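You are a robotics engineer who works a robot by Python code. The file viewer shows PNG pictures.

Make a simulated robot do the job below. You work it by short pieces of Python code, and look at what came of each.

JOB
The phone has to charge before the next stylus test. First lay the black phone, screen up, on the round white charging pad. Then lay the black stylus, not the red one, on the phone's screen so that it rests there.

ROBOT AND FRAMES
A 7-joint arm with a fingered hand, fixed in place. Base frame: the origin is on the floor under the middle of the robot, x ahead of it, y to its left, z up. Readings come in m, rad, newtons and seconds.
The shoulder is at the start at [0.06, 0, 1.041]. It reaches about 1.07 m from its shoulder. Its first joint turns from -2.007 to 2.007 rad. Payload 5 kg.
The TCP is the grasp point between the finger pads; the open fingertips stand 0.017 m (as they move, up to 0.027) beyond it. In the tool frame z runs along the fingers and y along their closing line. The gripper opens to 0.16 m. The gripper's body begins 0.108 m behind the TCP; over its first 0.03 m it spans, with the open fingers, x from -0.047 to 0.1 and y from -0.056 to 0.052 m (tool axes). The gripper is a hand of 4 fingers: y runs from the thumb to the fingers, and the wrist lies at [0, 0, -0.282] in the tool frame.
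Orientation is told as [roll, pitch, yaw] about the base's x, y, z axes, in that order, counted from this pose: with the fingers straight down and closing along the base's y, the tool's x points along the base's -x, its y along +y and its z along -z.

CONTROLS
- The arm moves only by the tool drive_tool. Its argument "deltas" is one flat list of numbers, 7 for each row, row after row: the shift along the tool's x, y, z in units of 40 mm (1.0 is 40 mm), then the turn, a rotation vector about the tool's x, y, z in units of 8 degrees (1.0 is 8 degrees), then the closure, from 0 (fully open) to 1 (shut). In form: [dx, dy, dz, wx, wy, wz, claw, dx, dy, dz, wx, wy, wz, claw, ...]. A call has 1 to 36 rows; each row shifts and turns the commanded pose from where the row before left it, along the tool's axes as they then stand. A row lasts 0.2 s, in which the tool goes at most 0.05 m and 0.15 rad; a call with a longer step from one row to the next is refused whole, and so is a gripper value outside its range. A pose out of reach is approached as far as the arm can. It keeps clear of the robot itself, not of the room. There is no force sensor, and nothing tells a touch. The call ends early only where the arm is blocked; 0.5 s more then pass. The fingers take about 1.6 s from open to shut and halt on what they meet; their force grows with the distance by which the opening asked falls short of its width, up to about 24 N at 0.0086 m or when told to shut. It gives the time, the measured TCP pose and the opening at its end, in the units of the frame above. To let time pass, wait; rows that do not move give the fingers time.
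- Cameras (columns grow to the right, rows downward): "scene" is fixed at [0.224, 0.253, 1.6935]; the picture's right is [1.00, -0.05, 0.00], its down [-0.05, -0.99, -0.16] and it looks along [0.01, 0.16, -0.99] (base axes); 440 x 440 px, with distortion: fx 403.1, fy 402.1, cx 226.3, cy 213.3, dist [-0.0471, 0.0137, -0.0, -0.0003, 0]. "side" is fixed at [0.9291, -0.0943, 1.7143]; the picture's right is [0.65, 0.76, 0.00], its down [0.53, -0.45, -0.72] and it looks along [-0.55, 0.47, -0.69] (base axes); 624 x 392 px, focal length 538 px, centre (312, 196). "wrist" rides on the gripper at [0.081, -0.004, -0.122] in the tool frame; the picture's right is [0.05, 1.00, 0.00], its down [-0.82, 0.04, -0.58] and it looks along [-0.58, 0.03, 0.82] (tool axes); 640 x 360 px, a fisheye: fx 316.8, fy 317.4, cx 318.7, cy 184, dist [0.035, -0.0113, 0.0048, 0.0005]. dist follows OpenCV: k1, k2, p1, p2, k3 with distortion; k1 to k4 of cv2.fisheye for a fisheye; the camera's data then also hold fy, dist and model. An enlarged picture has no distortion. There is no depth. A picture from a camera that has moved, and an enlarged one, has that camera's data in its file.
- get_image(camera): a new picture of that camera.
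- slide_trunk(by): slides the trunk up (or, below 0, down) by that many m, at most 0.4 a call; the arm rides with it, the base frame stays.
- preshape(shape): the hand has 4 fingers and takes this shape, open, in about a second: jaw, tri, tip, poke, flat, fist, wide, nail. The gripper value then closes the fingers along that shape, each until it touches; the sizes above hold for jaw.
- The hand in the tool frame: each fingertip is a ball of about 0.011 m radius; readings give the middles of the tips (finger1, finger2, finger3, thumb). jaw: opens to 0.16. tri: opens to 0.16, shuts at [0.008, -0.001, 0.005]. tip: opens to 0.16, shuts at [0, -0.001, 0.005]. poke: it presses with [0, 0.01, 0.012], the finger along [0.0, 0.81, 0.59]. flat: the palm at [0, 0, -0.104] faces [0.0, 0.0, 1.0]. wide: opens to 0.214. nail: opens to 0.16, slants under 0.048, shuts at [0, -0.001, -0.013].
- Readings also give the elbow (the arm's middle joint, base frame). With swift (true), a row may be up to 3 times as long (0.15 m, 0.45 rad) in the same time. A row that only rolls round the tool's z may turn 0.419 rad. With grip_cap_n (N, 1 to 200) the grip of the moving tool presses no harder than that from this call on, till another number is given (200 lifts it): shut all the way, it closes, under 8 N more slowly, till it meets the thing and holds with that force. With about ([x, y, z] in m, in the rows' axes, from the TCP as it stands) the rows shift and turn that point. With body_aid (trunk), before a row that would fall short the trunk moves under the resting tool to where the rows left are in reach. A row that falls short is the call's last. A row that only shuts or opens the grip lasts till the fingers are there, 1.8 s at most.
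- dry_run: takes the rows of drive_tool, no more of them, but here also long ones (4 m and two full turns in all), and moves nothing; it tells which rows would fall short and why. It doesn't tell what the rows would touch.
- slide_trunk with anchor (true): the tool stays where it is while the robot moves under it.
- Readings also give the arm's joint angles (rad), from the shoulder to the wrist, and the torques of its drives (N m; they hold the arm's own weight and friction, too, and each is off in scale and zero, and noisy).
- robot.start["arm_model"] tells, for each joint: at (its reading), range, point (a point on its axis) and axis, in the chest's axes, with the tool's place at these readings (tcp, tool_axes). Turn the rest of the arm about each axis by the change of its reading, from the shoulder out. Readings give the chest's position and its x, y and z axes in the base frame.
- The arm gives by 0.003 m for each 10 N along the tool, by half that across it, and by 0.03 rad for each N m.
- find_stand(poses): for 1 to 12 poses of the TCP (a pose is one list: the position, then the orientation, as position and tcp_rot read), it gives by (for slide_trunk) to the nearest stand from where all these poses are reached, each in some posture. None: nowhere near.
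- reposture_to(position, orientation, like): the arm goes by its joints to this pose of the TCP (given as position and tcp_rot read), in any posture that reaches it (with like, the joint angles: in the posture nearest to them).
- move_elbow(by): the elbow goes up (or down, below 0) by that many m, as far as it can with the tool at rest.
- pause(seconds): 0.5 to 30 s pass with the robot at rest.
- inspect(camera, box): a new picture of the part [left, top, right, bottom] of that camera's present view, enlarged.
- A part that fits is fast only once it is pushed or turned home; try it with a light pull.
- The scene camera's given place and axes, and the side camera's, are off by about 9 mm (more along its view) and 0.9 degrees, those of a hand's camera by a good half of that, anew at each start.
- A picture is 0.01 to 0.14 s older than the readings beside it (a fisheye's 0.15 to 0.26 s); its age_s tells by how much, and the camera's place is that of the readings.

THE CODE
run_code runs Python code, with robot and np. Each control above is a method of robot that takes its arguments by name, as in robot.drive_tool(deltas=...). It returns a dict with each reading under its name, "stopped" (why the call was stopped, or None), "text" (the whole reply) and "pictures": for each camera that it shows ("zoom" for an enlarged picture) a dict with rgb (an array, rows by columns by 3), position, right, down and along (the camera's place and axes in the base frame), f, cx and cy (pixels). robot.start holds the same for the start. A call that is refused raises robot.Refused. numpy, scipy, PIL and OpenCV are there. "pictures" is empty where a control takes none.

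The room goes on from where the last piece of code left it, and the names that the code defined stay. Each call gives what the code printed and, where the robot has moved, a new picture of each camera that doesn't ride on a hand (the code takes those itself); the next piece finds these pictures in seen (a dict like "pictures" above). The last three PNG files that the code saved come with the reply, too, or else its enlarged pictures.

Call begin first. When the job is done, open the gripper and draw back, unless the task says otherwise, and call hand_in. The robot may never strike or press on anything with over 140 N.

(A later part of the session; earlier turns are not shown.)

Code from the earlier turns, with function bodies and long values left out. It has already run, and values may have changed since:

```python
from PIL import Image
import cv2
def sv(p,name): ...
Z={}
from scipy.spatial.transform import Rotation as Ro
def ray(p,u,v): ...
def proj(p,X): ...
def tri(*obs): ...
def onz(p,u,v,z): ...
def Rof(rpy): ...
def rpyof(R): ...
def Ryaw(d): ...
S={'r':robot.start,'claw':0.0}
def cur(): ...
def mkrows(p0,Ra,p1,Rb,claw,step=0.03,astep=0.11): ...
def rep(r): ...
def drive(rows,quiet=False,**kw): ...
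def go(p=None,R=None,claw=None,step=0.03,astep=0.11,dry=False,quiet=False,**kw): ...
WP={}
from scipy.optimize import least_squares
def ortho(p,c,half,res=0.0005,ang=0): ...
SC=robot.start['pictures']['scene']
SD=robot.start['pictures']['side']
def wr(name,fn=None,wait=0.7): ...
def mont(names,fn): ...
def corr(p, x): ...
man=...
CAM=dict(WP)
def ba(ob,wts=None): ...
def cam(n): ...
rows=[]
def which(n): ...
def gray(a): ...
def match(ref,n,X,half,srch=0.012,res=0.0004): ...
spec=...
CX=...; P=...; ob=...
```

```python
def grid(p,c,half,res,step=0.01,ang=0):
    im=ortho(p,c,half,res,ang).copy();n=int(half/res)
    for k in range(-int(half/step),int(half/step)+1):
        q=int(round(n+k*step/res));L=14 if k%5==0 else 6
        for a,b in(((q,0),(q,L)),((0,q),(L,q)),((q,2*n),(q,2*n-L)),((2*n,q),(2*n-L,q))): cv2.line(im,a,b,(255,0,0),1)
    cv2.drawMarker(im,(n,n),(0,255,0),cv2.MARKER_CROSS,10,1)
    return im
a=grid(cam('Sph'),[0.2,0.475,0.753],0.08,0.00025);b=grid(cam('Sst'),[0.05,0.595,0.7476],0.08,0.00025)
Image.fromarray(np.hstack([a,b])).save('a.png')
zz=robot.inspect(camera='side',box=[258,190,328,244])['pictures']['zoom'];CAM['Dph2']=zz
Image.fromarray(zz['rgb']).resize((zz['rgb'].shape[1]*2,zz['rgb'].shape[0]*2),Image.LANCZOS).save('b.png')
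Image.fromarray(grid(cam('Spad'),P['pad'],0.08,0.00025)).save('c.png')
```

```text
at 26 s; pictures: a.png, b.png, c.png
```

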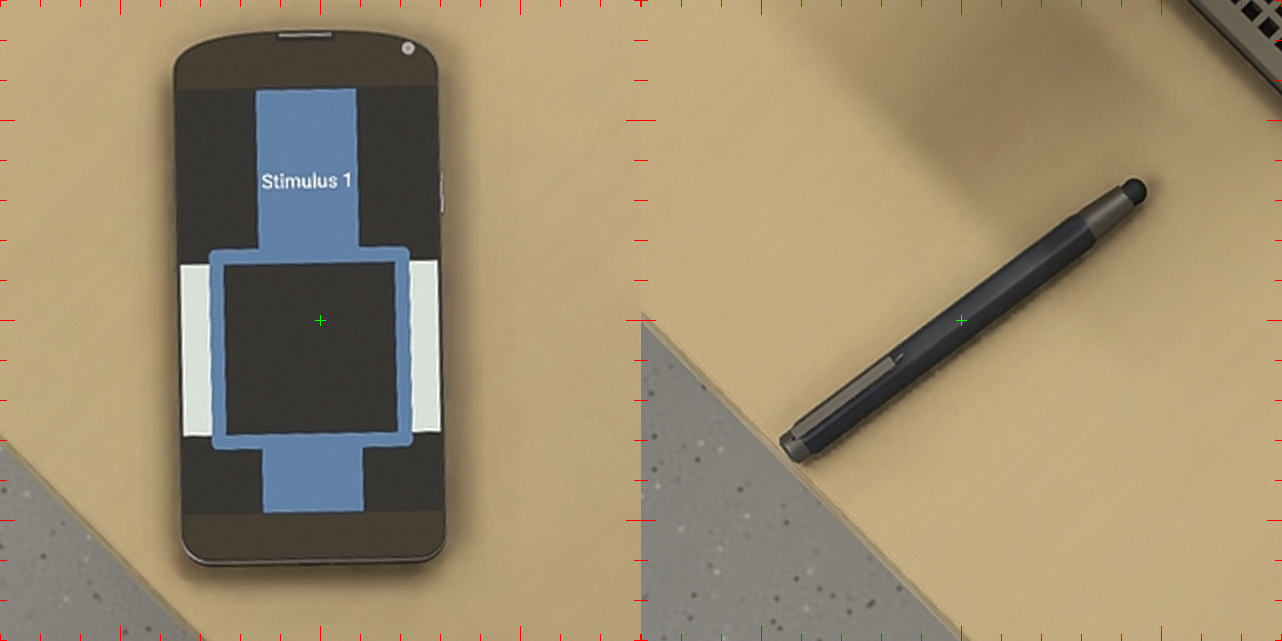

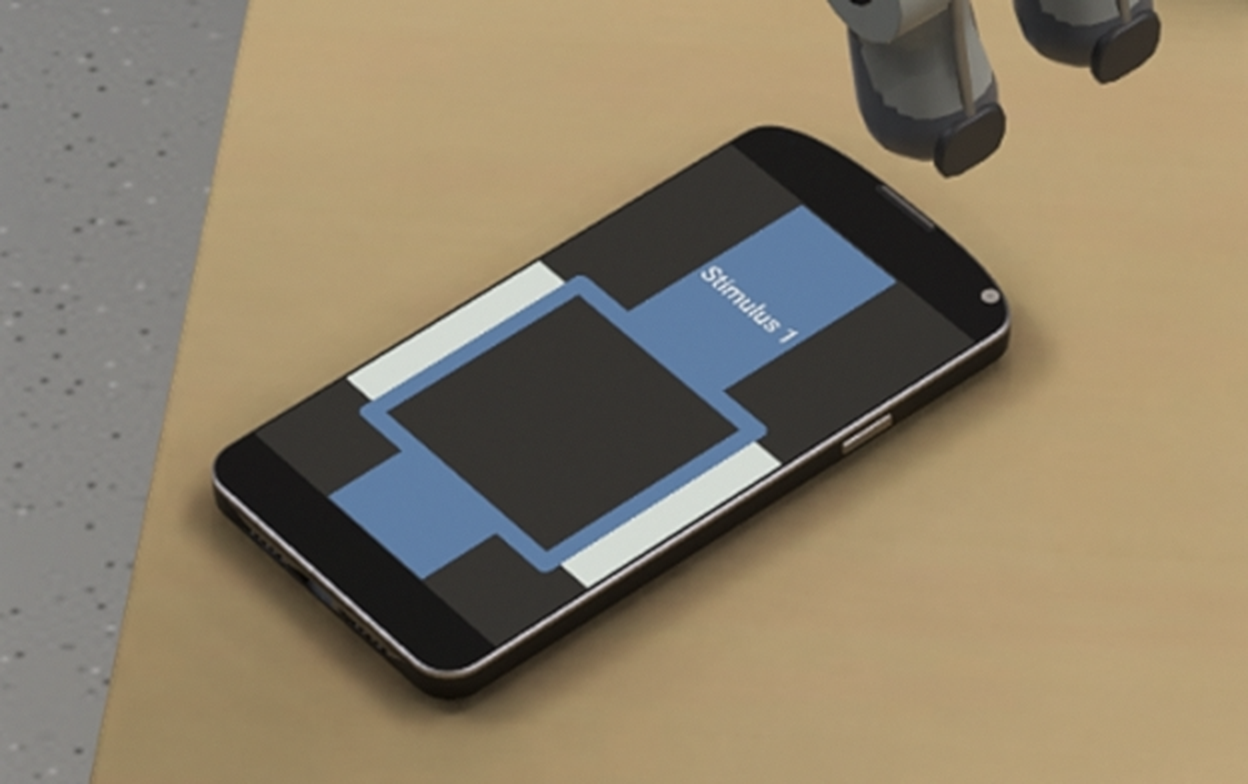

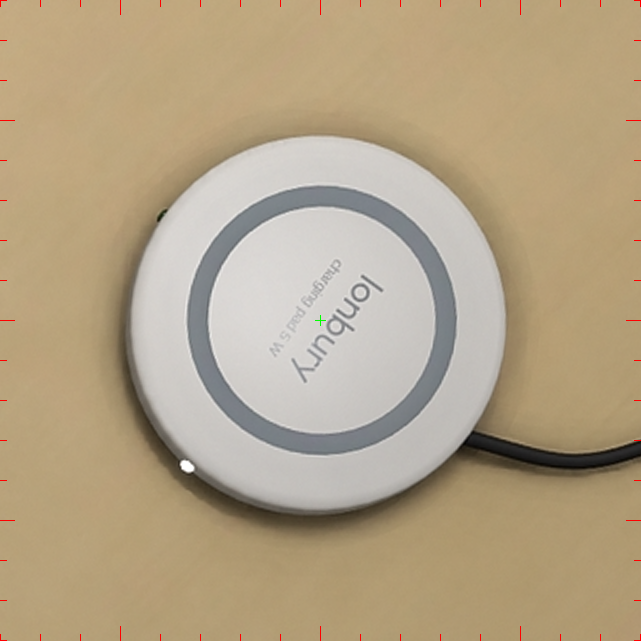

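```python
go([0.21,0.46,0.95],Ryaw(0),quiet=True)
go([0.1975,0.481,0.92],Ryaw(91))
def grip(c,n=1,**kw):
    r=drive([[0,0,0,0,0,0,c]]*n,quiet=True,**kw);return r
for c in [0.2,0.35,0.45,0.5,0.55,0.6,0.65,0.8,1.0]:
    r=grip(c);r=robot.pause(seconds=0.5);print(c,r['finger_gap'],r['fingertips'])
p=wr('shut','a.png');p['tips']=r['fingertips']
r=grip(0.48);r=robot.pause(seconds=0.5);p=wr('half','b.png');p['tips']=r['fingertips'];print(r['finger_gap'],r['fingertips'])
```

```text
t 33.0 pos [0.1956, 0.4837, 0.9188] rot [ 0.1 -0.2 90.8] gap 0.1601 stop None 
  q [-0.92, 0.344, 0.445, 1.874, -0.48, 1.122, -2.014] tau [0.26, -22.96, 2.3, -14.49, 0.17, 0.01, 0.53] elb [0.1469, 0.1419, 1.392]
0.2 0.1257 [[0.0302, 0.0733, 0.0063], [-0.0002, 0.0741, 0.0062], [-0.0296, 0.0742, 0.0061], [0.0, -0.0777, 0.0036]]
0.35 0.1033 [[0.0292, 0.0617, 0.0063], [-0.0006, 0.0621, 0.0068], [-0.0305, 0.0617, 0.006], [-0.0003, -0.0653, 0.0048]]
0.45 0.0885 [[0.03, 0.0546, 0.0064], [0.0006, 0.0543, 0.0065], [-0.0303, 0.0541, 0.0059], [-0.0007, -0.0572, 0.0048]]
0.5 0.0793 [[0.0302, 0.0502, 0.0061], [0.0, 0.05, 0.006], [-0.031, 0.0497, 0.0058], [-0.0007, -0.0517, 0.004]]
0.55 0.0719 [[0.03, 0.0467, 0.0065], [-0.0003, 0.0453, 0.006], [-0.0293, 0.0459, 0.0064], [0.0, -0.0478, 0.0031]]
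0.6 0.0641 [[0.0295, 0.0421, 0.0066], [0.0006, 0.0433, 0.0066], [-0.0301, 0.0433, 0.0067], [0.0008, -0.0448, 0.0044]]
0.65 0.0559 [[0.0299, 0.0386, 0.0064], [-0.0001, 0.0379, 0.0072], [-0.0297, 0.0376, 0.0062], [0.0007, -0.0401, 0.0038]]
0.8 0.0325 [[0.0297, 0.0261, 0.006], [0.0007, 0.0273, 0.0063], [-0.0302, 0.027, 0.0061], [-0.0001, -0.0283, 0.0037]]
1.0 0.0002 [[0.0303, -0.0041, 0.0006], [0.0002, 0.0122, 0.0071], [-0.0295, -0.0036, 0.0024], [0.0001, -0.0059, 0.0025]]
0.0827 [[0.03, 0.0518, 0.0062], [-0.0001, 0.0519, 0.0066], [-0.0302, 0.0517, 0.0068], [-0.0003, -0.0539, 0.0043]]
at 52 s; pictures: scene, side, a.png, b.png
```

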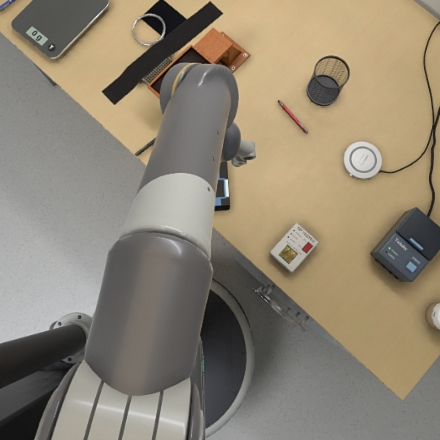

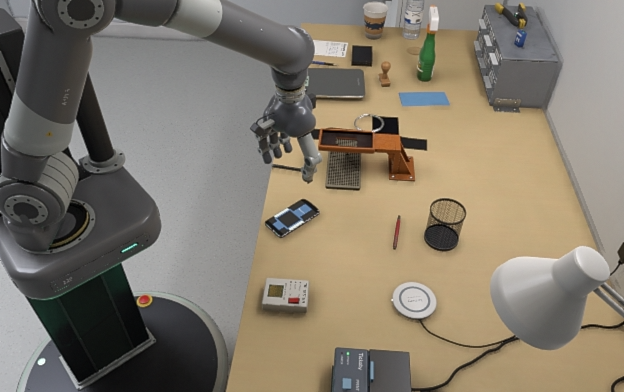

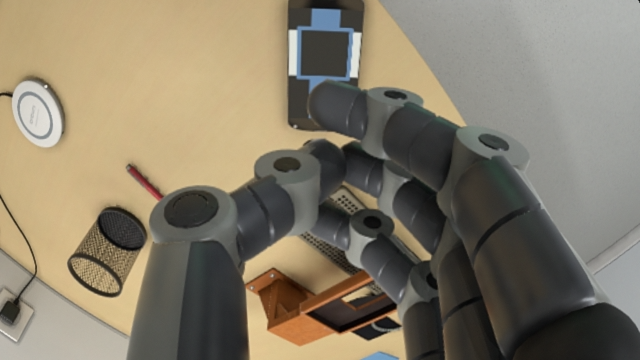

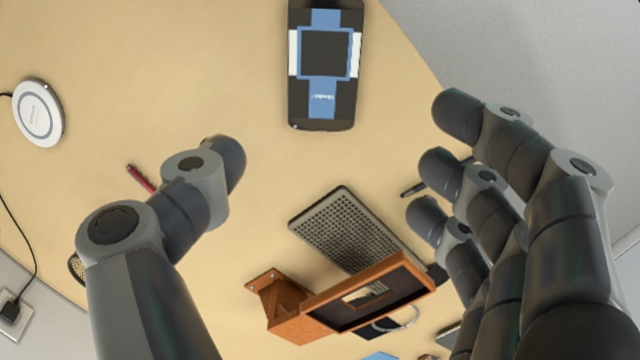

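```python
rep(S['r'])
go([0.1975,0.479,0.85],Ryaw(91))
S['r']=robot.pause(seconds=0.5);rep(S['r'])
go([0.1975,0.479,0.80],Ryaw(91),step=0.015)
p=wr('a1','a.png');rep(S['r'])
def zoom(c,box,fn,k=1.5):
    z=robot.inspect(camera=c,box=box)['pictures']['zoom']
    Image.fromarray(z['rgb']).resize((int(z['rgb'].shape[1]*k),int(z['rgb'].shape[0]*k)),Image.LANCZOS).save(fn);return z
zoom('side',[240,160,350,250],'b.png')
CAM['a1']=p
uv,s=match('Sph','a1',P['ph'],0.027);print(s,onz(cam('a1'),*uv,P['ph'][2]),P['ph'])
```

```text
t 52.5 pos [0.1956, 0.4838, 0.9189] rot [ 0.1 -0.3 90.5] gap 0.0827 stop None 
  q [-0.92, 0.344, 0.445, 1.874, -0.48, 1.122, -2.011] tau [0.12, -22.79, 2.9, -14.47, 0.11, 0.11, 0.49] elb [0.1469, 0.1419, 1.392]
t 53.5 pos [0.199, 0.4772, 0.8504] rot [-0.3  0.2 91. ] gap 0.0827 stop None 
  q [-0.962, 0.436, 0.394, 1.939, -0.487, 0.949, -1.923] tau [0.31, -24.76, 2.93, -12.82, 0.13, 0.02, 0.51] elb [0.1599, 0.1713, 1.3776]
t 54.0 pos [0.199, 0.4774, 0.8505] rot [-0.5  0.3 91. ] gap 0.0827 stop None 
  q [-0.962, 0.435, 0.394, 1.941, -0.487, 0.948, -1.923] tau [0.21, -24.68, 2.68, -13.3, 0.0, 0.18, 0.5] elb [0.1599, 0.1713, 1.3776]
t 55.3 pos [0.1971, 0.477, 0.8004] rot [ 0.2  0.2 90.9] gap 0.0827 stop None 
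  q [-0.979, 0.529, 0.375, 1.96, -0.503, 0.826, -1.845] tau [0.48, -25.83, 3.37, -11.61, 0.16, 0.01, 0.43] elb [0.1725, 0.1925, 1.356]
t 56.0 pos [0.1973, 0.4772, 0.8006] rot [ 0.2  0.2 90.9] gap 0.0827 stop None 
  q [-0.979, 0.527, 0.375, 1.962, -0.501, 0.824, -1.847] tau [-0.78, -24.85, 2.98, -12.31, -0.02, 0.07, 0.5] elb [0.1731, 0.1972, 1.3547]
0.9939709 [0.19824771 0.46650519 0.75302968] [0.19880823 0.46667229 0.75302968]
at 56 s; pictures: scene, side, a.png, b.png
```

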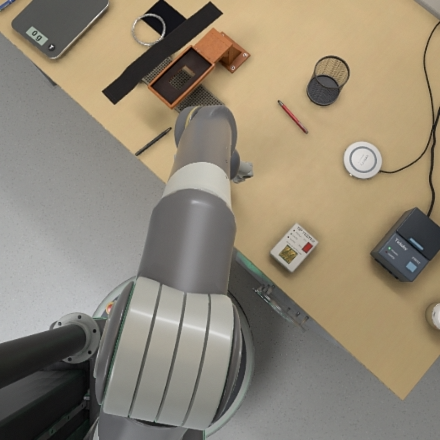

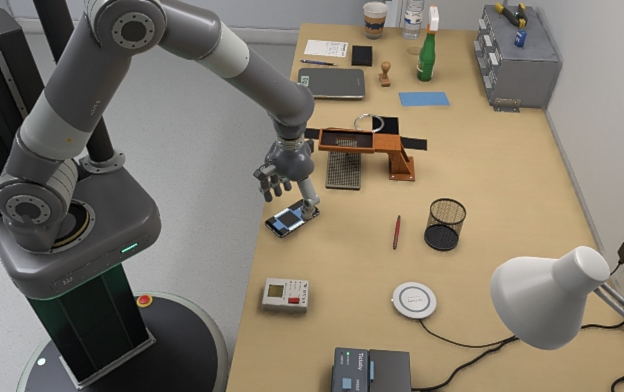

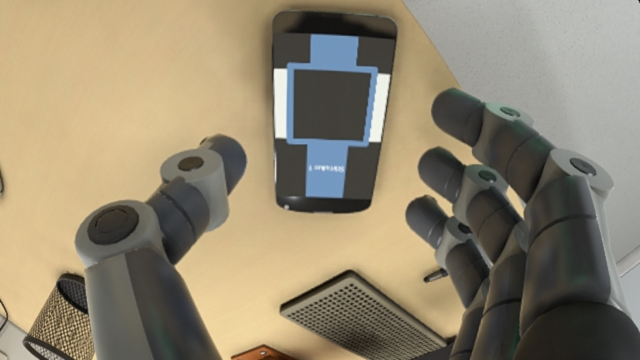

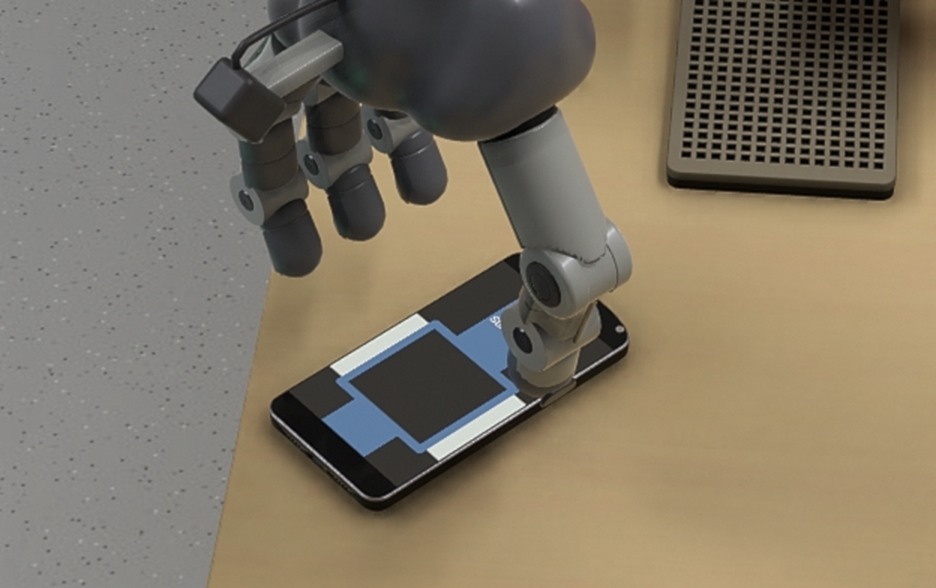

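```python
def rel(d,claw=None,step=0.01,quiet=True,**kw):
    p0,Ra=cur();return drive(mkrows(p0,Ra,p0+np.array(d),Ra,S['claw'] if claw is None else claw,step),quiet,**kw)
def st(r=None):
    r=r or S['r'];ft=np.array(r['fingertips']);print(r['position'],np.degrees(r['tcp_rot']).round(1),'gap',r['finger_gap'],'tau',r['joint torques'],'tipz',ft[:,2],'tipy',ft[:,1])
rel([0,0.002,-0.028]);st()
for i in range(6):
    rel([0,0,-0.002]);S['r']=robot.pause(seconds=0.5);st()
wr('a2','a.png',0);zoom('side',[250,180,340,245],'b.png')
```

```text
[0.1955, 0.4815, 0.7712] [ 0.2  0.2 90.9] gap 0.0827 tau [-0.26, -26.79, 3.51, -11.16, 0.1, 0.03, 0.56] tipz [0.0062 0.0066 0.0068 0.0043] tipy [ 0.0518  0.0519  0.0517 -0.0539]
[0.1962, 0.4815, 0.7703] [ 0.2  0.2 90.9] gap 0.0827 tau [-0.18, -27.18, 3.42, -11.24, 0.02, 0.14, 0.5] tipz [0.0062 0.0066 0.0068 0.0043] tipy [ 0.0518  0.0519  0.0517 -0.0539]
[0.1974, 0.4804, 0.7672] [ 0.2  0.2 90.9] gap 0.0827 tau [0.25, -27.11, 3.55, -10.87, 0.02, 0.17, 0.5] tipz [0.0062 0.0066 0.0068 0.0043] tipy [ 0.0518  0.0519  0.0517 -0.0539]
[0.1967, 0.481, 0.7663] [ 0.2  0.2 90.9] gap 0.0827 tau [-0.22, -26.78, 3.28, -11.34, 0.03, 0.19, 0.47] tipz [0.0062 0.0066 0.0068 0.0043] tipy [ 0.0518  0.0519  0.0517 -0.0539]
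[0.1976, 0.4807, 0.7634] [ 0.2  0.2 90.9] gap 0.0827 tau [-0.1, -26.99, 3.05, -10.99, 0.07, 0.11, 0.48] tipz [0.0062 0.0066 0.0068 0.0043] tipy [ 0.0518  0.0519  0.0517 -0.0539]
[0.1978, 0.4812, 0.7618] [ 0.2  0.2 90.9] gap 0.0827 tau [0.07, -27.13, 3.56, -11.02, 0.01, 0.15, 0.52] tipz [0.0062 0.0066 0.0068 0.0043] tipy [ 0.0518  0.0519  0.0517 -0.0539]
[0.1978, 0.4818, 0.7587] [ 0.2  0.2 90.9] gap 0.0827 tau [0.29, -26.9, 3.02, -11.17, 0.06, 0.12, 0.49] tipz [0.0062 0.0066 0.0068 0.0043] tipy [ 0.0518  0.0519  0.0517 -0.0539]
at 63 s; pictures: scene, side, a.png, b.png
```

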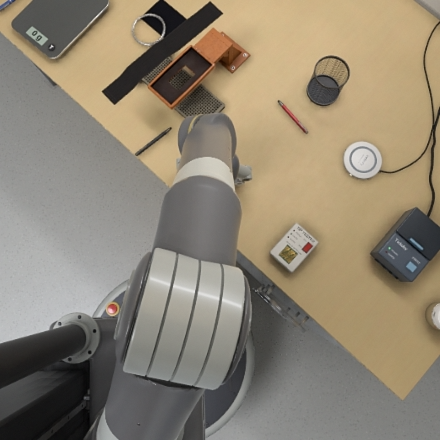

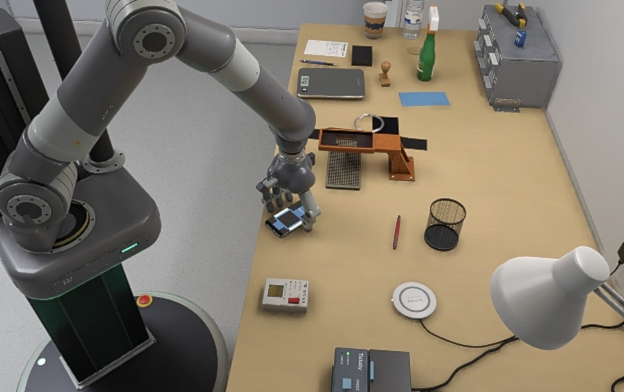

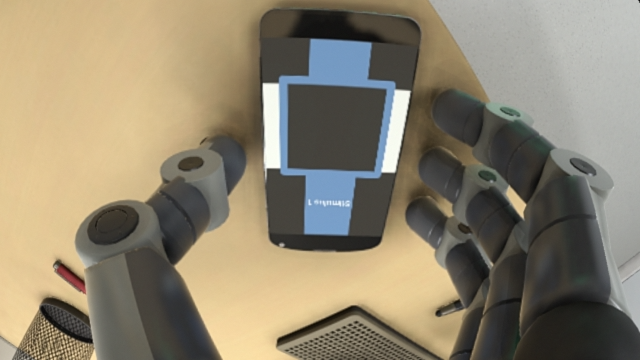

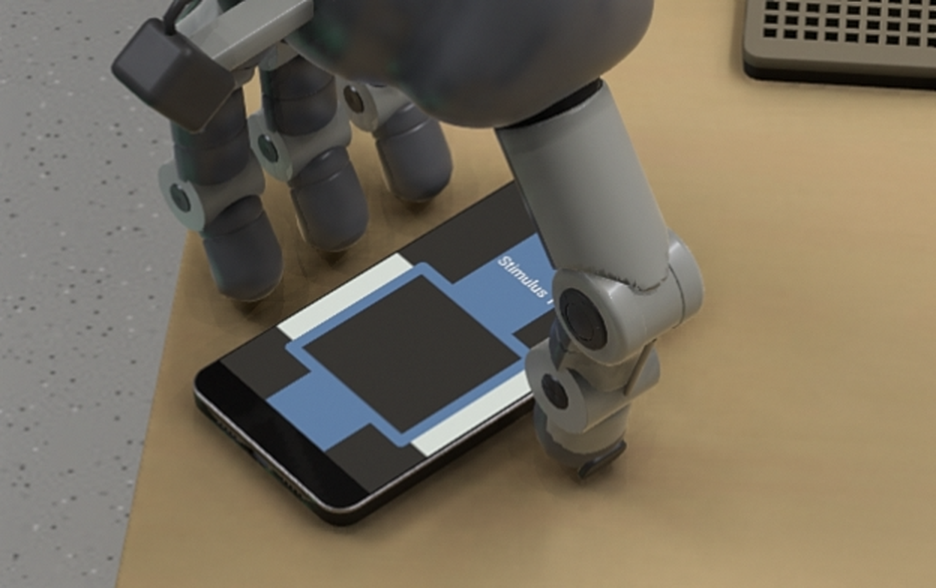

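```python
f0=np.array(S['r']['fingertips'])
for i in range(6):
    rel([0,0,-0.001]);S['r']=robot.pause(seconds=0.5);st()
    if np.abs(np.array(S['r']['fingertips'])-f0).max()>0.0002 or S['r']['joint torques'][3]>-10: break
wr('a3','a.png',0);zoom('side',[250,180,340,245],'b.png')
```

```text
[0.1971, 0.4819, 0.7583] [ 0.2  0.2 90.9] gap 0.0827 tau [0.12, -26.86, 3.47, -11.07, 0.03, 0.1, 0.46] tipz [0.0062 0.0066 0.0063 0.0043] tipy [ 0.0518  0.0519  0.0512 -0.0539]
at 64 s; pictures: scene, side, a.png, b.png
```

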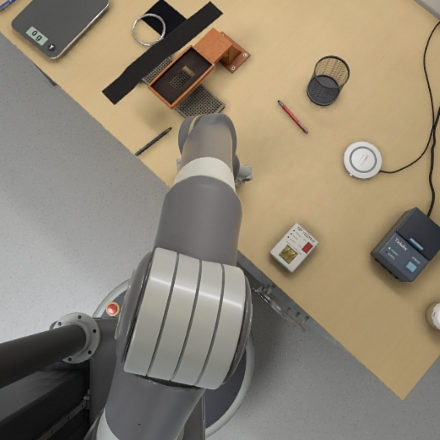

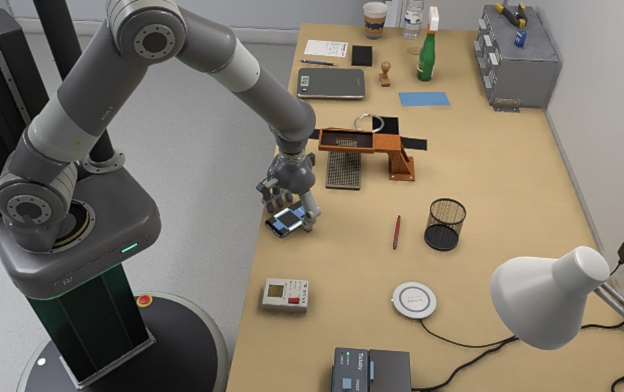

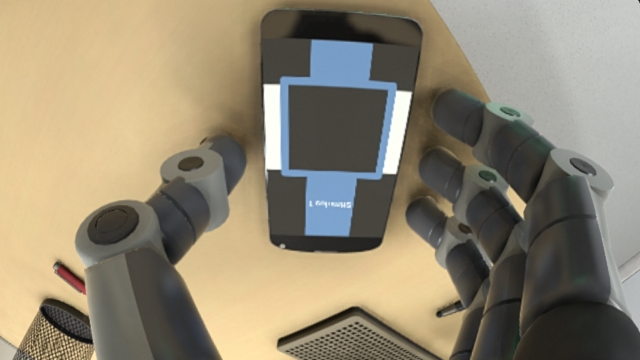

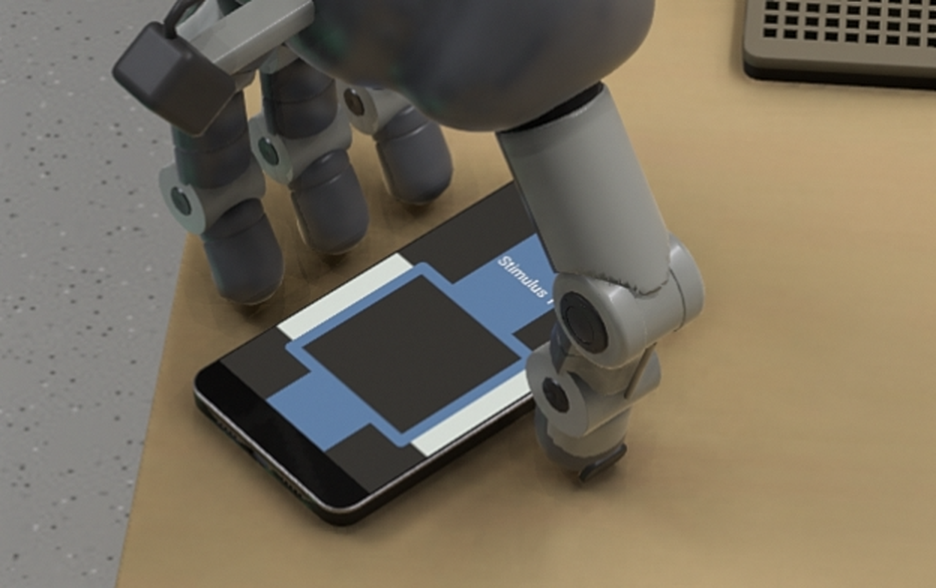

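```python
for i in range(2):
    rel([0,0,-0.001]);S['r']=robot.pause(seconds=0.5);st()
```

```text
[0.1971, 0.482, 0.7579] [ 0.3  0.2 91. ] gap 0.0828 tau [0.21, -25.54, 3.31, -10.62, 0.07, 0.02, 0.45] tipz [0.0062 0.0066 0.0063 0.0043] tipy [ 0.0518  0.0519  0.0512 -0.0539]
[0.1977, 0.482, 0.757] [ 0.5  0.1 91. ] gap 0.0825 tau [0.24, -24.22, 2.95, -10.21, -0.01, -0.15, 0.42] tipz [0.0062 0.0061 0.0063 0.0043] tipy [ 0.0518  0.0522  0.0512 -0.0539]
at 66 s; pictures: scene, side
```

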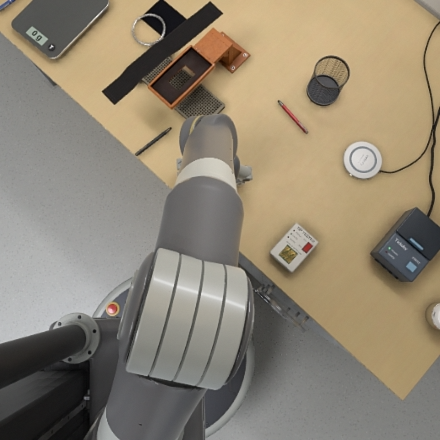

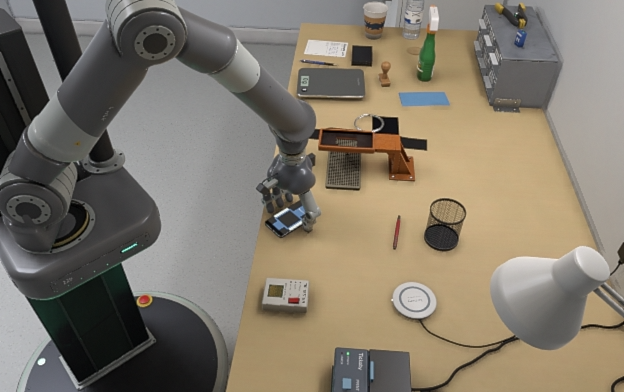

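```python
rel([0,0,0.0022]);S['r']=robot.pause(seconds=0.5);st()
grip(0.55);st()
grip(1.0,grip_cap_n=12);S['r']=robot.pause(seconds=1.0);st()
wr('a4','a.png',0);zoom('side',[250,180,340,245],'b.png')
```

```text
[0.1981, 0.4811, 0.758] [ 0.2  0.1 90.9] gap 0.0841 tau [0.14, -26.48, 3.34, -10.5, 0.02, 0.34, 0.46] tipz [0.0062 0.0061 0.0063 0.0034] tipy [ 0.0518  0.0522  0.0512 -0.055 ]
[0.1983, 0.4812, 0.7582] [ 0.2  0.2 90.9] gap 0.0701 tau [-0.79, -26.53, 3.07, -10.72, 0.04, 0.16, 0.52] tipz [0.0065 0.0063 0.0054 0.004 ] tipy [ 0.0462  0.046   0.046  -0.0482]
[0.198, 0.4812, 0.7583] [ 0.2  0.3 91. ] gap 0.0607 tau [0.7, -26.38, 2.48, -11.05, -0.11, 0.05, 0.49] tipz [0.0068 0.006  0.0053 0.0036] tipy [ 0.0406  0.0412  0.0407 -0.0435]
at 71 s; pictures: scene, side, a.png, b.png
```

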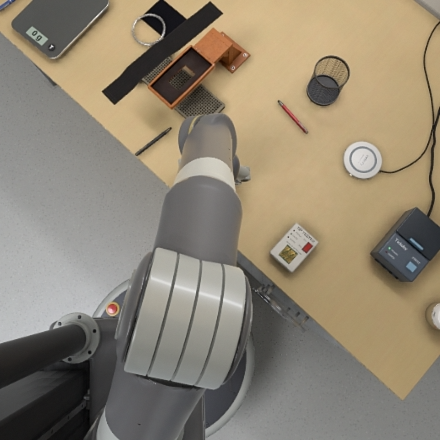

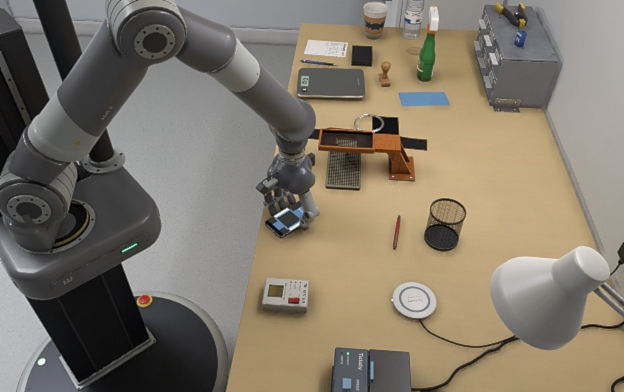

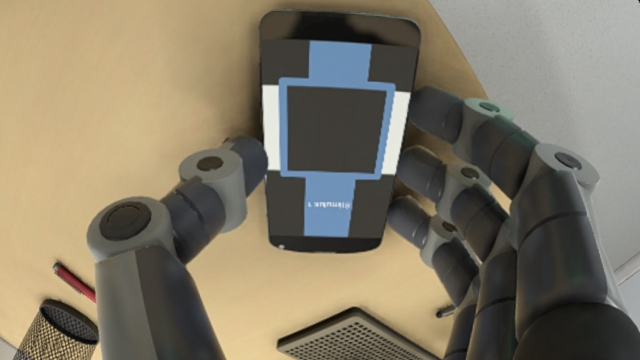

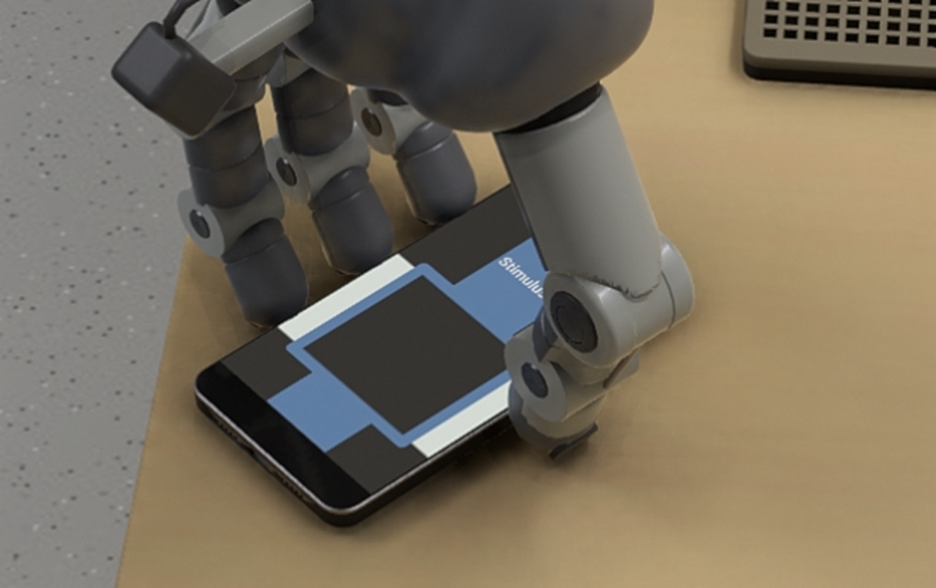

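```python
rel([0,0,0.008],step=0.002);S['r']=robot.pause(seconds=1.0);st()
wr('a5','a.png',0);zoom('side',[250,180,340,245],'b.png')
```

```text
[0.1965, 0.4813, 0.7665] [ 0.2  0.3 90.8] gap 0.0402 tau [0.61, -26.15, 2.91, -11.07, -0.04, 0.17, 0.44] tipz [0.006  0.0072 0.0061 0.0049] tipy [ 0.0312  0.0303  0.0327 -0.0322]
at 73 s; pictures: scene, side, a.png, b.png
```

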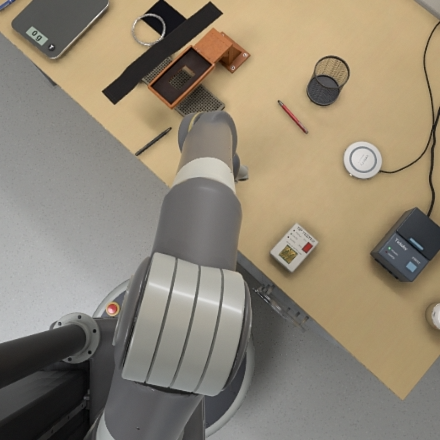

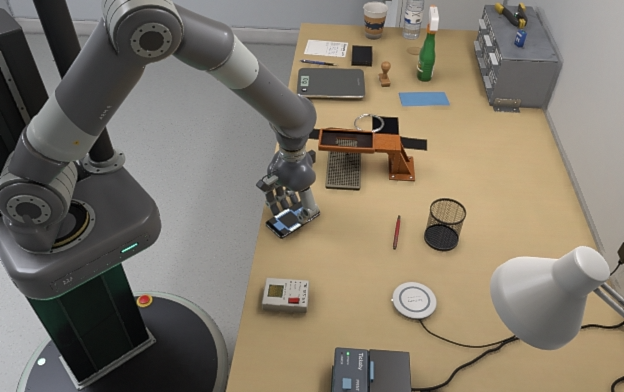

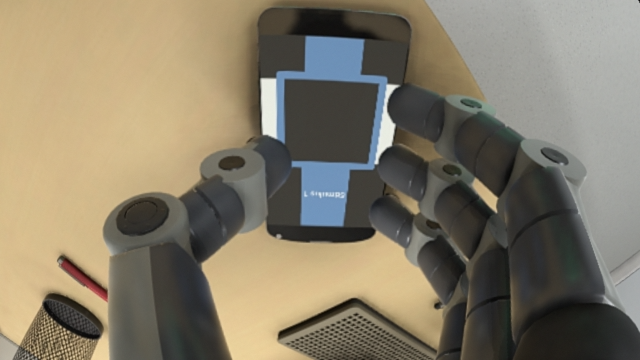

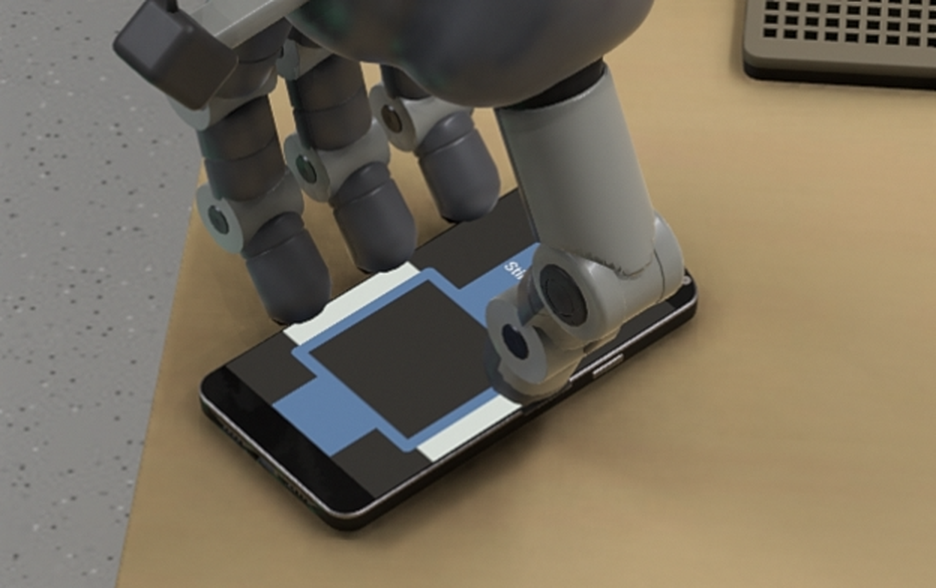

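```python
rel([0,0,0.01],claw=0.75,step=0.005)
go([0.20,0.47,0.86],Ryaw(91),claw=0.5,quiet=True)
for sh in ['tri','nail']:
    S['r']=robot.preshape(shape=sh);S['claw']=0;print(sh,S['r']['finger_gap'],S['r']['fingertips'])
    for c in [0.45,0.55,0.6,0.7,0.8,0.9]:
        grip(c);r=S['r']=robot.pause(seconds=0.5);print(c,r['finger_gap'],r['fingertips'])
        if sh=='nail' and c==0.55: wr('n55','a.png',0)
        if sh=='nail' and c==0.8: wr('n80','b.png',0)
        if sh=='tri' and c==0.55: wr('t55','c.png',0)
```

```text
tri 0.1591 [[0.0303, 0.0877, 0.0072], [0.0003, 0.089, 0.0072], [-0.0297, 0.1181, -0.0091], [-0.0004, -0.0918, 0.0054]]
0.45 0.088 [[0.0305, 0.0546, 0.006], [-0.0006, 0.0534, 0.0061], [-0.0298, 0.1251, -0.0149], [-0.0001, -0.0575, 0.0036]]
0.55 0.0709 [[0.0302, 0.0463, 0.0064], [-0.0002, 0.0461, 0.0058], [-0.0298, 0.1226, -0.0129], [-0.0002, -0.0478, 0.004]]
0.6 0.0636 [[0.0302, 0.0416, 0.0058], [0.0, 0.0418, 0.0062], [-0.0298, 0.1241, -0.0146], [-0.0004, -0.0455, 0.0035]]
0.7 0.0479 [[0.0298, 0.0339, 0.0063], [0.0004, 0.035, 0.0066], [-0.0302, 0.1248, -0.0149], [0.0004, -0.036, 0.0039]]
0.8 0.0313 [[0.0304, 0.0255, 0.0055], [-0.0003, 0.0263, 0.0072], [-0.0304, 0.1252, -0.0153], [0.0006, -0.0293, 0.004]]
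0.9 0.0175 [[0.0304, 0.0183, 0.0058], [0.0001, 0.0184, 0.0063], [-0.0293, 0.1224, -0.0122], [-0.0002, -0.0212, 0.0042]]
nail 0.1592 [[0.03, 0.1216, -0.012], [0.0, 0.0892, 0.0067], [-0.0293, 0.1224, -0.0122], [0.0004, -0.088, 0.0057]]
0.45 0.0888 [[0.0304, 0.125, -0.0148], [0.0, 0.0539, 0.0057], [-0.0303, 0.1167, -0.0079], [-0.0002, -0.0575, 0.0045]]
0.55 0.0722 [[0.029, 0.1242, -0.0146], [0.0007, 0.0464, 0.0061], [-0.0303, 0.1238, -0.0146], [-0.0001, -0.0495, 0.0043]]
0.6 0.0639 [[0.0299, 0.1225, -0.0126], [-0.0004, 0.0429, 0.0013], [-0.0303, 0.1235, -0.0149], [0.0004, -0.0434, -0.0021]]
0.7 0.0486 [[0.0303, 0.1187, -0.0085], [-0.0006, 0.0353, -0.0119], [-0.0296, 0.1231, -0.0138], [-0.0005, -0.0375, -0.0129]]
0.8 0.0319 [[0.0307, 0.1242, -0.0153], [0.0001, 0.0259, -0.0117], [-0.0306, 0.1231, -0.0139], [-0.0001, -0.0278, -0.0137]]
0.9 0.0158 [[0.0303, 0.1217, -0.0117], [0.0005, 0.0186, -0.012], [-0.0308, 0.125, -0.0146], [-0.0006, -0.0213, -0.0139]]
at 100 s; pictures: scene, side, c.png, a.png, b.png
```

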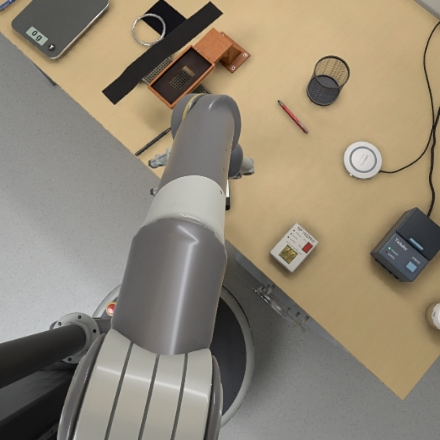

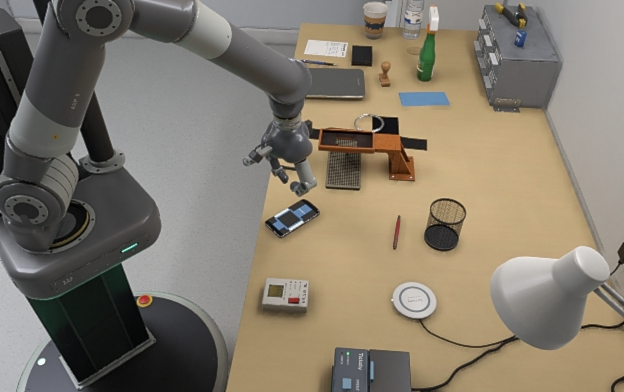

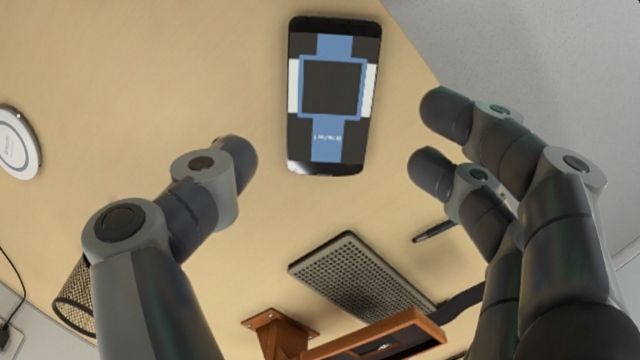

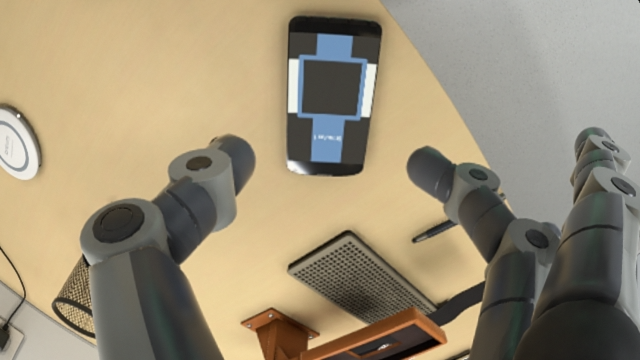

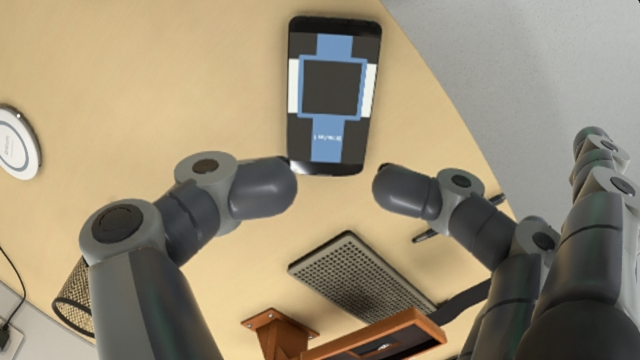

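```python
from scipy.ndimage import map_coordinates, gaussian_filter
C0=np.array([0.1975,0.481,0.753]);A0=np.radians(91)
ss,tt_=np.meshgrid(np.arange(-0.052,0.0501,0.001),np.arange(-0.030,0.0301,0.001))
LOC=np.stack([ss.ravel(),tt_.ravel(),0*ss.ravel()],1)
def phR(a,pi=0,ro=0): return Ro.from_euler('ZYX',[a,pi,ro]).as_matrix()
def samp(p,X,sig):
    g=gaussian_filter(np.asarray(p['rgb']).astype(float)[...,2],sig);uv=proj(p,X)
    ok=(uv[:,0]>1)&(uv[:,0]<g.shape[1]-2)&(uv[:,1]>1)&(uv[:,1]<g.shape[0]-2)
    return map_coordinates(g,[uv[:,1],uv[:,0]],order=1,mode='nearest'),ok
def fitphone(p,c,a,full=False,mask=None):
    x=np.array([c[0],c[1],np.radians(a),c[2],0,0.]);n=6 if full else 3
    pxmm=np.linalg.norm(np.diff(proj(p,np.array([c,np.array(c)+np.array(p['right'])*0.001])),axis=0))
    for smm in (5,2.5,1.0):
        T,_=samp(cam('Sph'),C0+LOC@phR(A0).T,smm*2.05)
        def f(y):
            xx=x.copy();xx[:n]=y
            I,ok=samp(p,np.array([xx[0],xx[1],xx[3]])+LOC@phR(xx[2],xx[4],xx[5]).T,smm*pxmm)
            if mask is not None: ok=ok&mask
            A=np.stack([T,T*0+1],1);k=np.linalg.lstsq(A[ok],I[ok],rcond=None)[0]
            return ((I-A@k)/k[0])*ok
        s=least_squares(f,x[:n],loss='soft_l1',f_scale=8,diff_step=None,x_scale=[.001,.001,.02,.001,.02,.02][:n]);x[:n]=s.x
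    print('phone',x[[0,1,3]].round(4),'ang',np.degrees(x[[2,4,5]]).round(1),'res',np.abs(s.fun).mean().round(1))
    return x
def wc(p): return corr(p,CX[0])
for n in ['a1','a3','a4','a5','n55']:
    print(n,end=' ');x=fitphone(wc(WP[n]),C0,91,True,mask=np.abs(LOC[:,1])<0.02 if n=='a5' else None)
# table edge
def edge(p,z=0.7425):
    pts=[]
    n=np.array([1,1,0])/2**.5;e=np.array([1,-1,0])/2**.5
    for s in np.arange(-0.08,0.0801,0.01):
        c=np.array([0.14,0.423,z])+e*s
        d=np.arange(-0.02,0.02,0.0002);X=c+d[:,None]*n
        uv=proj(p,X);im=np.asarray(p['rgb']).astype(float)
        if uv.min()<0 or uv[:,0].max()>im.shape[1]-1 or uv[:,1].max()>im.shape[0]-1: continue
        g=map_coordinates(im[...,0]-im[...,2],[uv[:,1],uv[:,0]],order=1)
        if g[:20].mean()>20 or g[-40:].max()<40: continue
        k=np.argmax(g>(g[:20].mean()+np.percentile(g[-80:],80))/2);pts.append((s,d[k]))
    pts=np.array(pts);print(len(pts),np.polyfit(pts[:,0],pts[:,1],1).round(4),(pts[:,1]*1000).round(1))
for n in ['SC','w4b','v1','v5','v6','v7','Sph']:
    print(n,end=' ')
    try: edge(cam(n))
    except Exception as ex: print(ex)
```

```text
a1 phone [0.1969 0.4809 0.7528] ang [90.9 -0.2 -0.2] res 2.5
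a3 phone [0.1971 0.4813 0.753 ] ang [91. -0.  0.] res 2.4
a4 phone [0.1975 0.4813 0.753 ] ang [91. -0.  0.] res 2.5
a5 phone [0.1992 0.4816 0.7533] ang [90.8  0.  -0.2] res 1.3
n55 phone [0.1973 0.4806 0.7528] ang [90.4 -0.2  0.2] res 2.5
SC 17 [-0.0017  0.002 ] [2.2 2.2 2.2 2.2 2.2 1.4 2.  2.2 2.  2.  1.8 1.6 1.4 2.  2.  2.  2.2]
w4b 14 [-0.0017  0.0032] [3.4 3.4 3.2 3.2 3.4 3.2 3.2 3.2 3.2 3.2 3.2 3.  3.2 3.2]
v1 13 [-0.0012  0.0033] [3.4 3.4 3.4 3.2 3.4 3.4 3.4 3.4 3.4 3.2 3.4 3.2 3.2]
v5 11 [-0.0013  0.003 ] [3.2 3.  3.  3.  2.8 2.8 3.  3.  2.8 3.  3. ]
v6 13 [-0.0071  0.0032] [3.6 3.8 3.8 3.2 2.8 2.8 3.  2.8 2.8 2.8 3.  2.8 3. ]
v7 16 [-0.0032  0.0023] [2.6 2.8 2.6 2.4 2.  2.6 2.4 2.4 2.4 2.2 2.  2.4 2.2 2.2 2.2 2. ]
Sph 9 [0.0007 0.0021] [2.  2.2 2.2 2.2 2.  2.  1.8 2.4 2.2]
at 100 s; pictures: none, as the robot has not moved
```

```python
N=np.array([1,1,0])/2**.5;E=np.array([1,-1,0])/2**.5;EDGE=0.4011
S['r']=robot.preshape(shape='jaw');S['claw']=0
def fine(p,R,tol=0.0008,n=3,**kw):
    for i in range(n):
        go(p,R,quiet=True,**kw);S['r']=robot.pause(seconds=0.5)
        if np.linalg.norm(cur()[0]-p)<tol: break
    st()
grip(0.48)
fine([0.1973,0.485,0.775],Ryaw(90.7),0.0015,step=0.015)
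rel([0,0,0.7590-cur()[0][2]],step=0.004);S['r']=robot.pause(seconds=0.5);st()
grip(1.0,grip_cap_n=8);S['r']=robot.pause(seconds=0.5);st()
p=wr('b1','a.png',0);x=fitphone(wc(p),C0,91,True)
```

```text
[0.1978, 0.4839, 0.7749] [ 0.1  0.  91. ] gap 0.0839 tau [-0.31, -26.75, 3.37, -11.13, 0.06, 0.13, 0.46] tipz [0.0064 0.0058 0.006  0.0032] tipy [ 0.0519  0.0524  0.0517 -0.0558]
[0.1967, 0.4849, 0.759] [ 0.1 -0.1 91. ] gap 0.0839 tau [-0.22, -26.91, 3.28, -11.13, 0.06, 0.16, 0.45] tipz [0.0064 0.0058 0.006  0.0032] tipy [ 0.0519  0.0524  0.0517 -0.0558]
[0.1969, 0.4849, 0.7592] [ 0.1  0.  91. ] gap 0.0602 tau [0.66, -26.23, 3.48, -11.6, 0.08, 0.13, 0.44] tipz [0.0061 0.0058 0.0056 0.004 ] tipy [ 0.0396  0.0396  0.0399 -0.0436]
phone [0.1973 0.4806 0.7535] ang [90.4  0.1  0. ] res 2.5
at 109 s; pictures: scene, side, a.png
```

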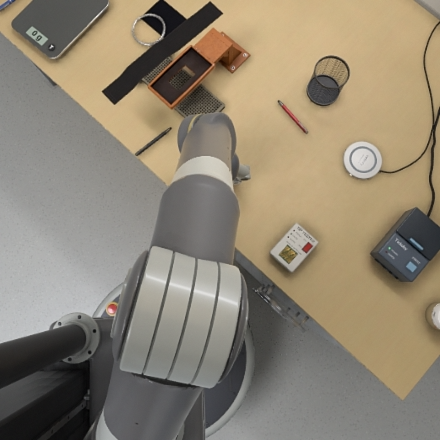

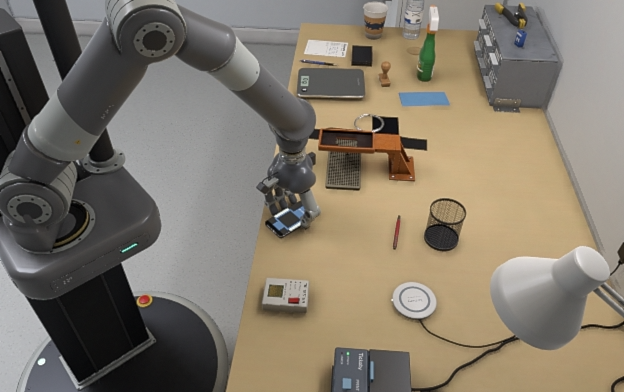

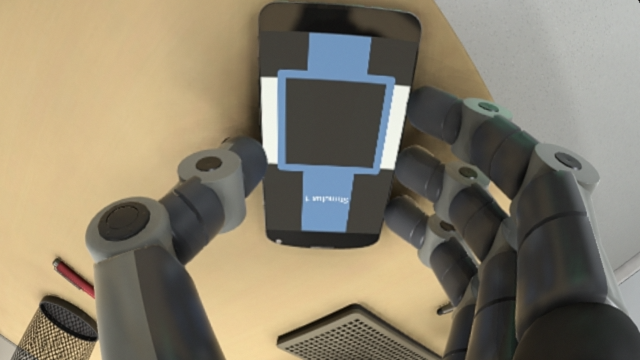

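```python
def turn(deg,per=2.0,**kw):
    n=int(np.ceil(abs(deg)/per));return drive([[0,0,0,0,0,-deg/n/8,S['claw']]]*n,True,**kw)
def look(name,fn=None,wait=0.6,mask=None):
    p=wr(name,fn,wait);st();x=S['ph']
    x=fitphone(wc(p),[x[0],x[1],x[3]],np.degrees(x[2]),True,mask);S['ph']=x
    t,R=cur();print('  edge margin',round(N@[x[0],x[1],0]-EDGE,4),'in tool',(R.T@(x[[0,1,3]]-t)).round(4));return x
S['ph']=x
turn(-15);S['ph'][2]-=np.radians(15);x=look('b2')
if S['r']['finger_gap']>0.056:
    turn(-30.4);S['ph'][2]-=np.radians(30);x=look('b3','a.png')
```

```text
[0.1966, 0.4856, 0.7605] [ 0.1 -0.1 75.9] gap 0.0596 tau [-0.04, -26.37, 2.84, -10.6, 0.13, 0.25, 0.53] tipz [0.0063 0.0058 0.0056 0.004 ] tipy [ 0.0394  0.0396  0.0399 -0.0436]
phone [0.1964 0.4823 0.7525] ang [76.8  0.   0.1] res 2.5
  edge margin 0.0788 in tool [ 0.0032 -0.0006  0.008 ]
[0.1969, 0.4843, 0.7605] [ 0.2 -0.3 45.7] gap 0.0585 tau [0.22, -25.96, 1.24, -9.84, 0.17, 0.3, 0.59] tipz [0.0059 0.0062 0.0055 0.004 ] tipy [ 0.0375  0.0382  0.0395 -0.0436]
phone [0.1957 0.4823 0.7521] ang [47.7 -0.3  0. ] res 2.6
  edge margin 0.0783 in tool [ 0.0023 -0.0005  0.0084]
at 115 s; pictures: scene, side, a.png
```

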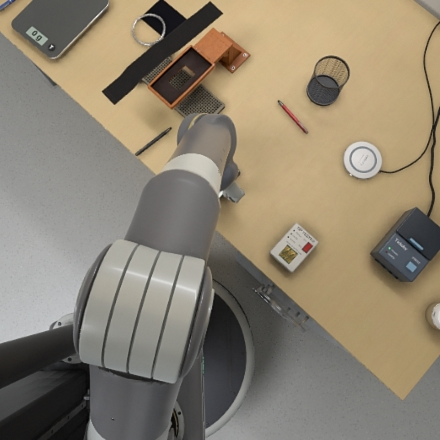

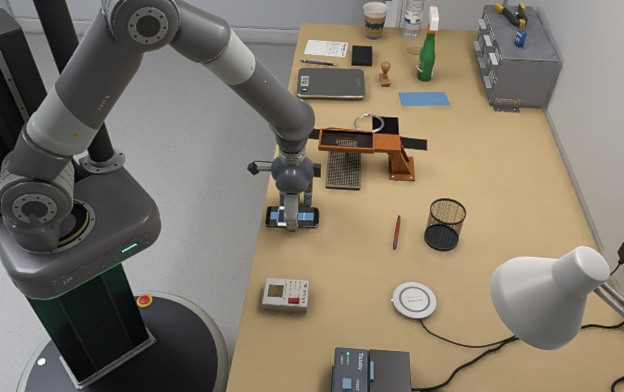

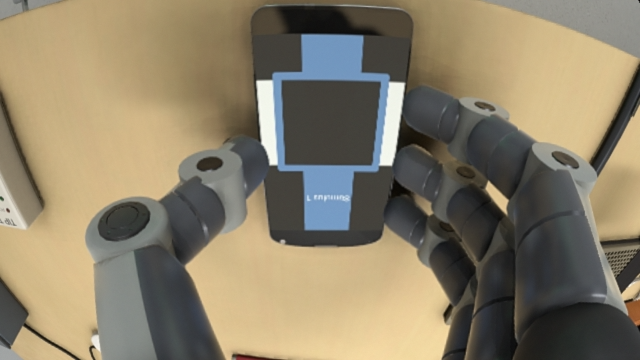

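```python
grip(0.52)
fine([0.1975,0.4845,0.7588],Ryaw(47),0.001,n=2,step=0.004)
grip(1.0,grip_cap_n=8);x=look('b4')
turn(-2.5)
rel(-N*0.04,step=0.004);S['ph'][:2]-=N[:2]*0.04;x=look('b5','a.png')
```

```text
[0.1976, 0.4848, 0.7587] [-0.2  0.2 46.6] gap 0.0763 tau [-0.06, -27.57, 1.49, -11.19, 0.03, 0.03, 0.49] tipz [0.0056 0.0057 0.0062 0.0039] tipy [ 0.0478  0.0494  0.0496 -0.0509]
[0.1977, 0.4849, 0.759] [-0.2  0.2 46.6] gap 0.0605 tau [-0.07, -27.22, 1.84, -11.44, 0.05, -0.11, 0.5] tipz [0.0062 0.0063 0.0062 0.0045] tipy [ 0.0393  0.0394  0.0402 -0.044 ]
phone [0.1956 0.4814 0.7522] ang [47.9 -0.  -0.3] res 2.6
  edge margin 0.0776 in tool [ 0.004  -0.0009  0.0068]
[0.1704, 0.4571, 0.7602] [-0.2  0.  44.3] gap 0.0596 tau [-0.29, -23.33, 2.09, -8.81, 0.31, 0.65, 0.52] tipz [0.0059 0.0063 0.0062 0.0034] tipy [ 0.0376  0.0389  0.0402 -0.0427]
phone [0.1681 0.4542 0.7529] ang [46.  -0.1 -0.1] res 2.6
  edge margin 0.039 in tool [ 0.0036 -0.0004  0.0073]
at 124 s; pictures: scene, side, a.png
```

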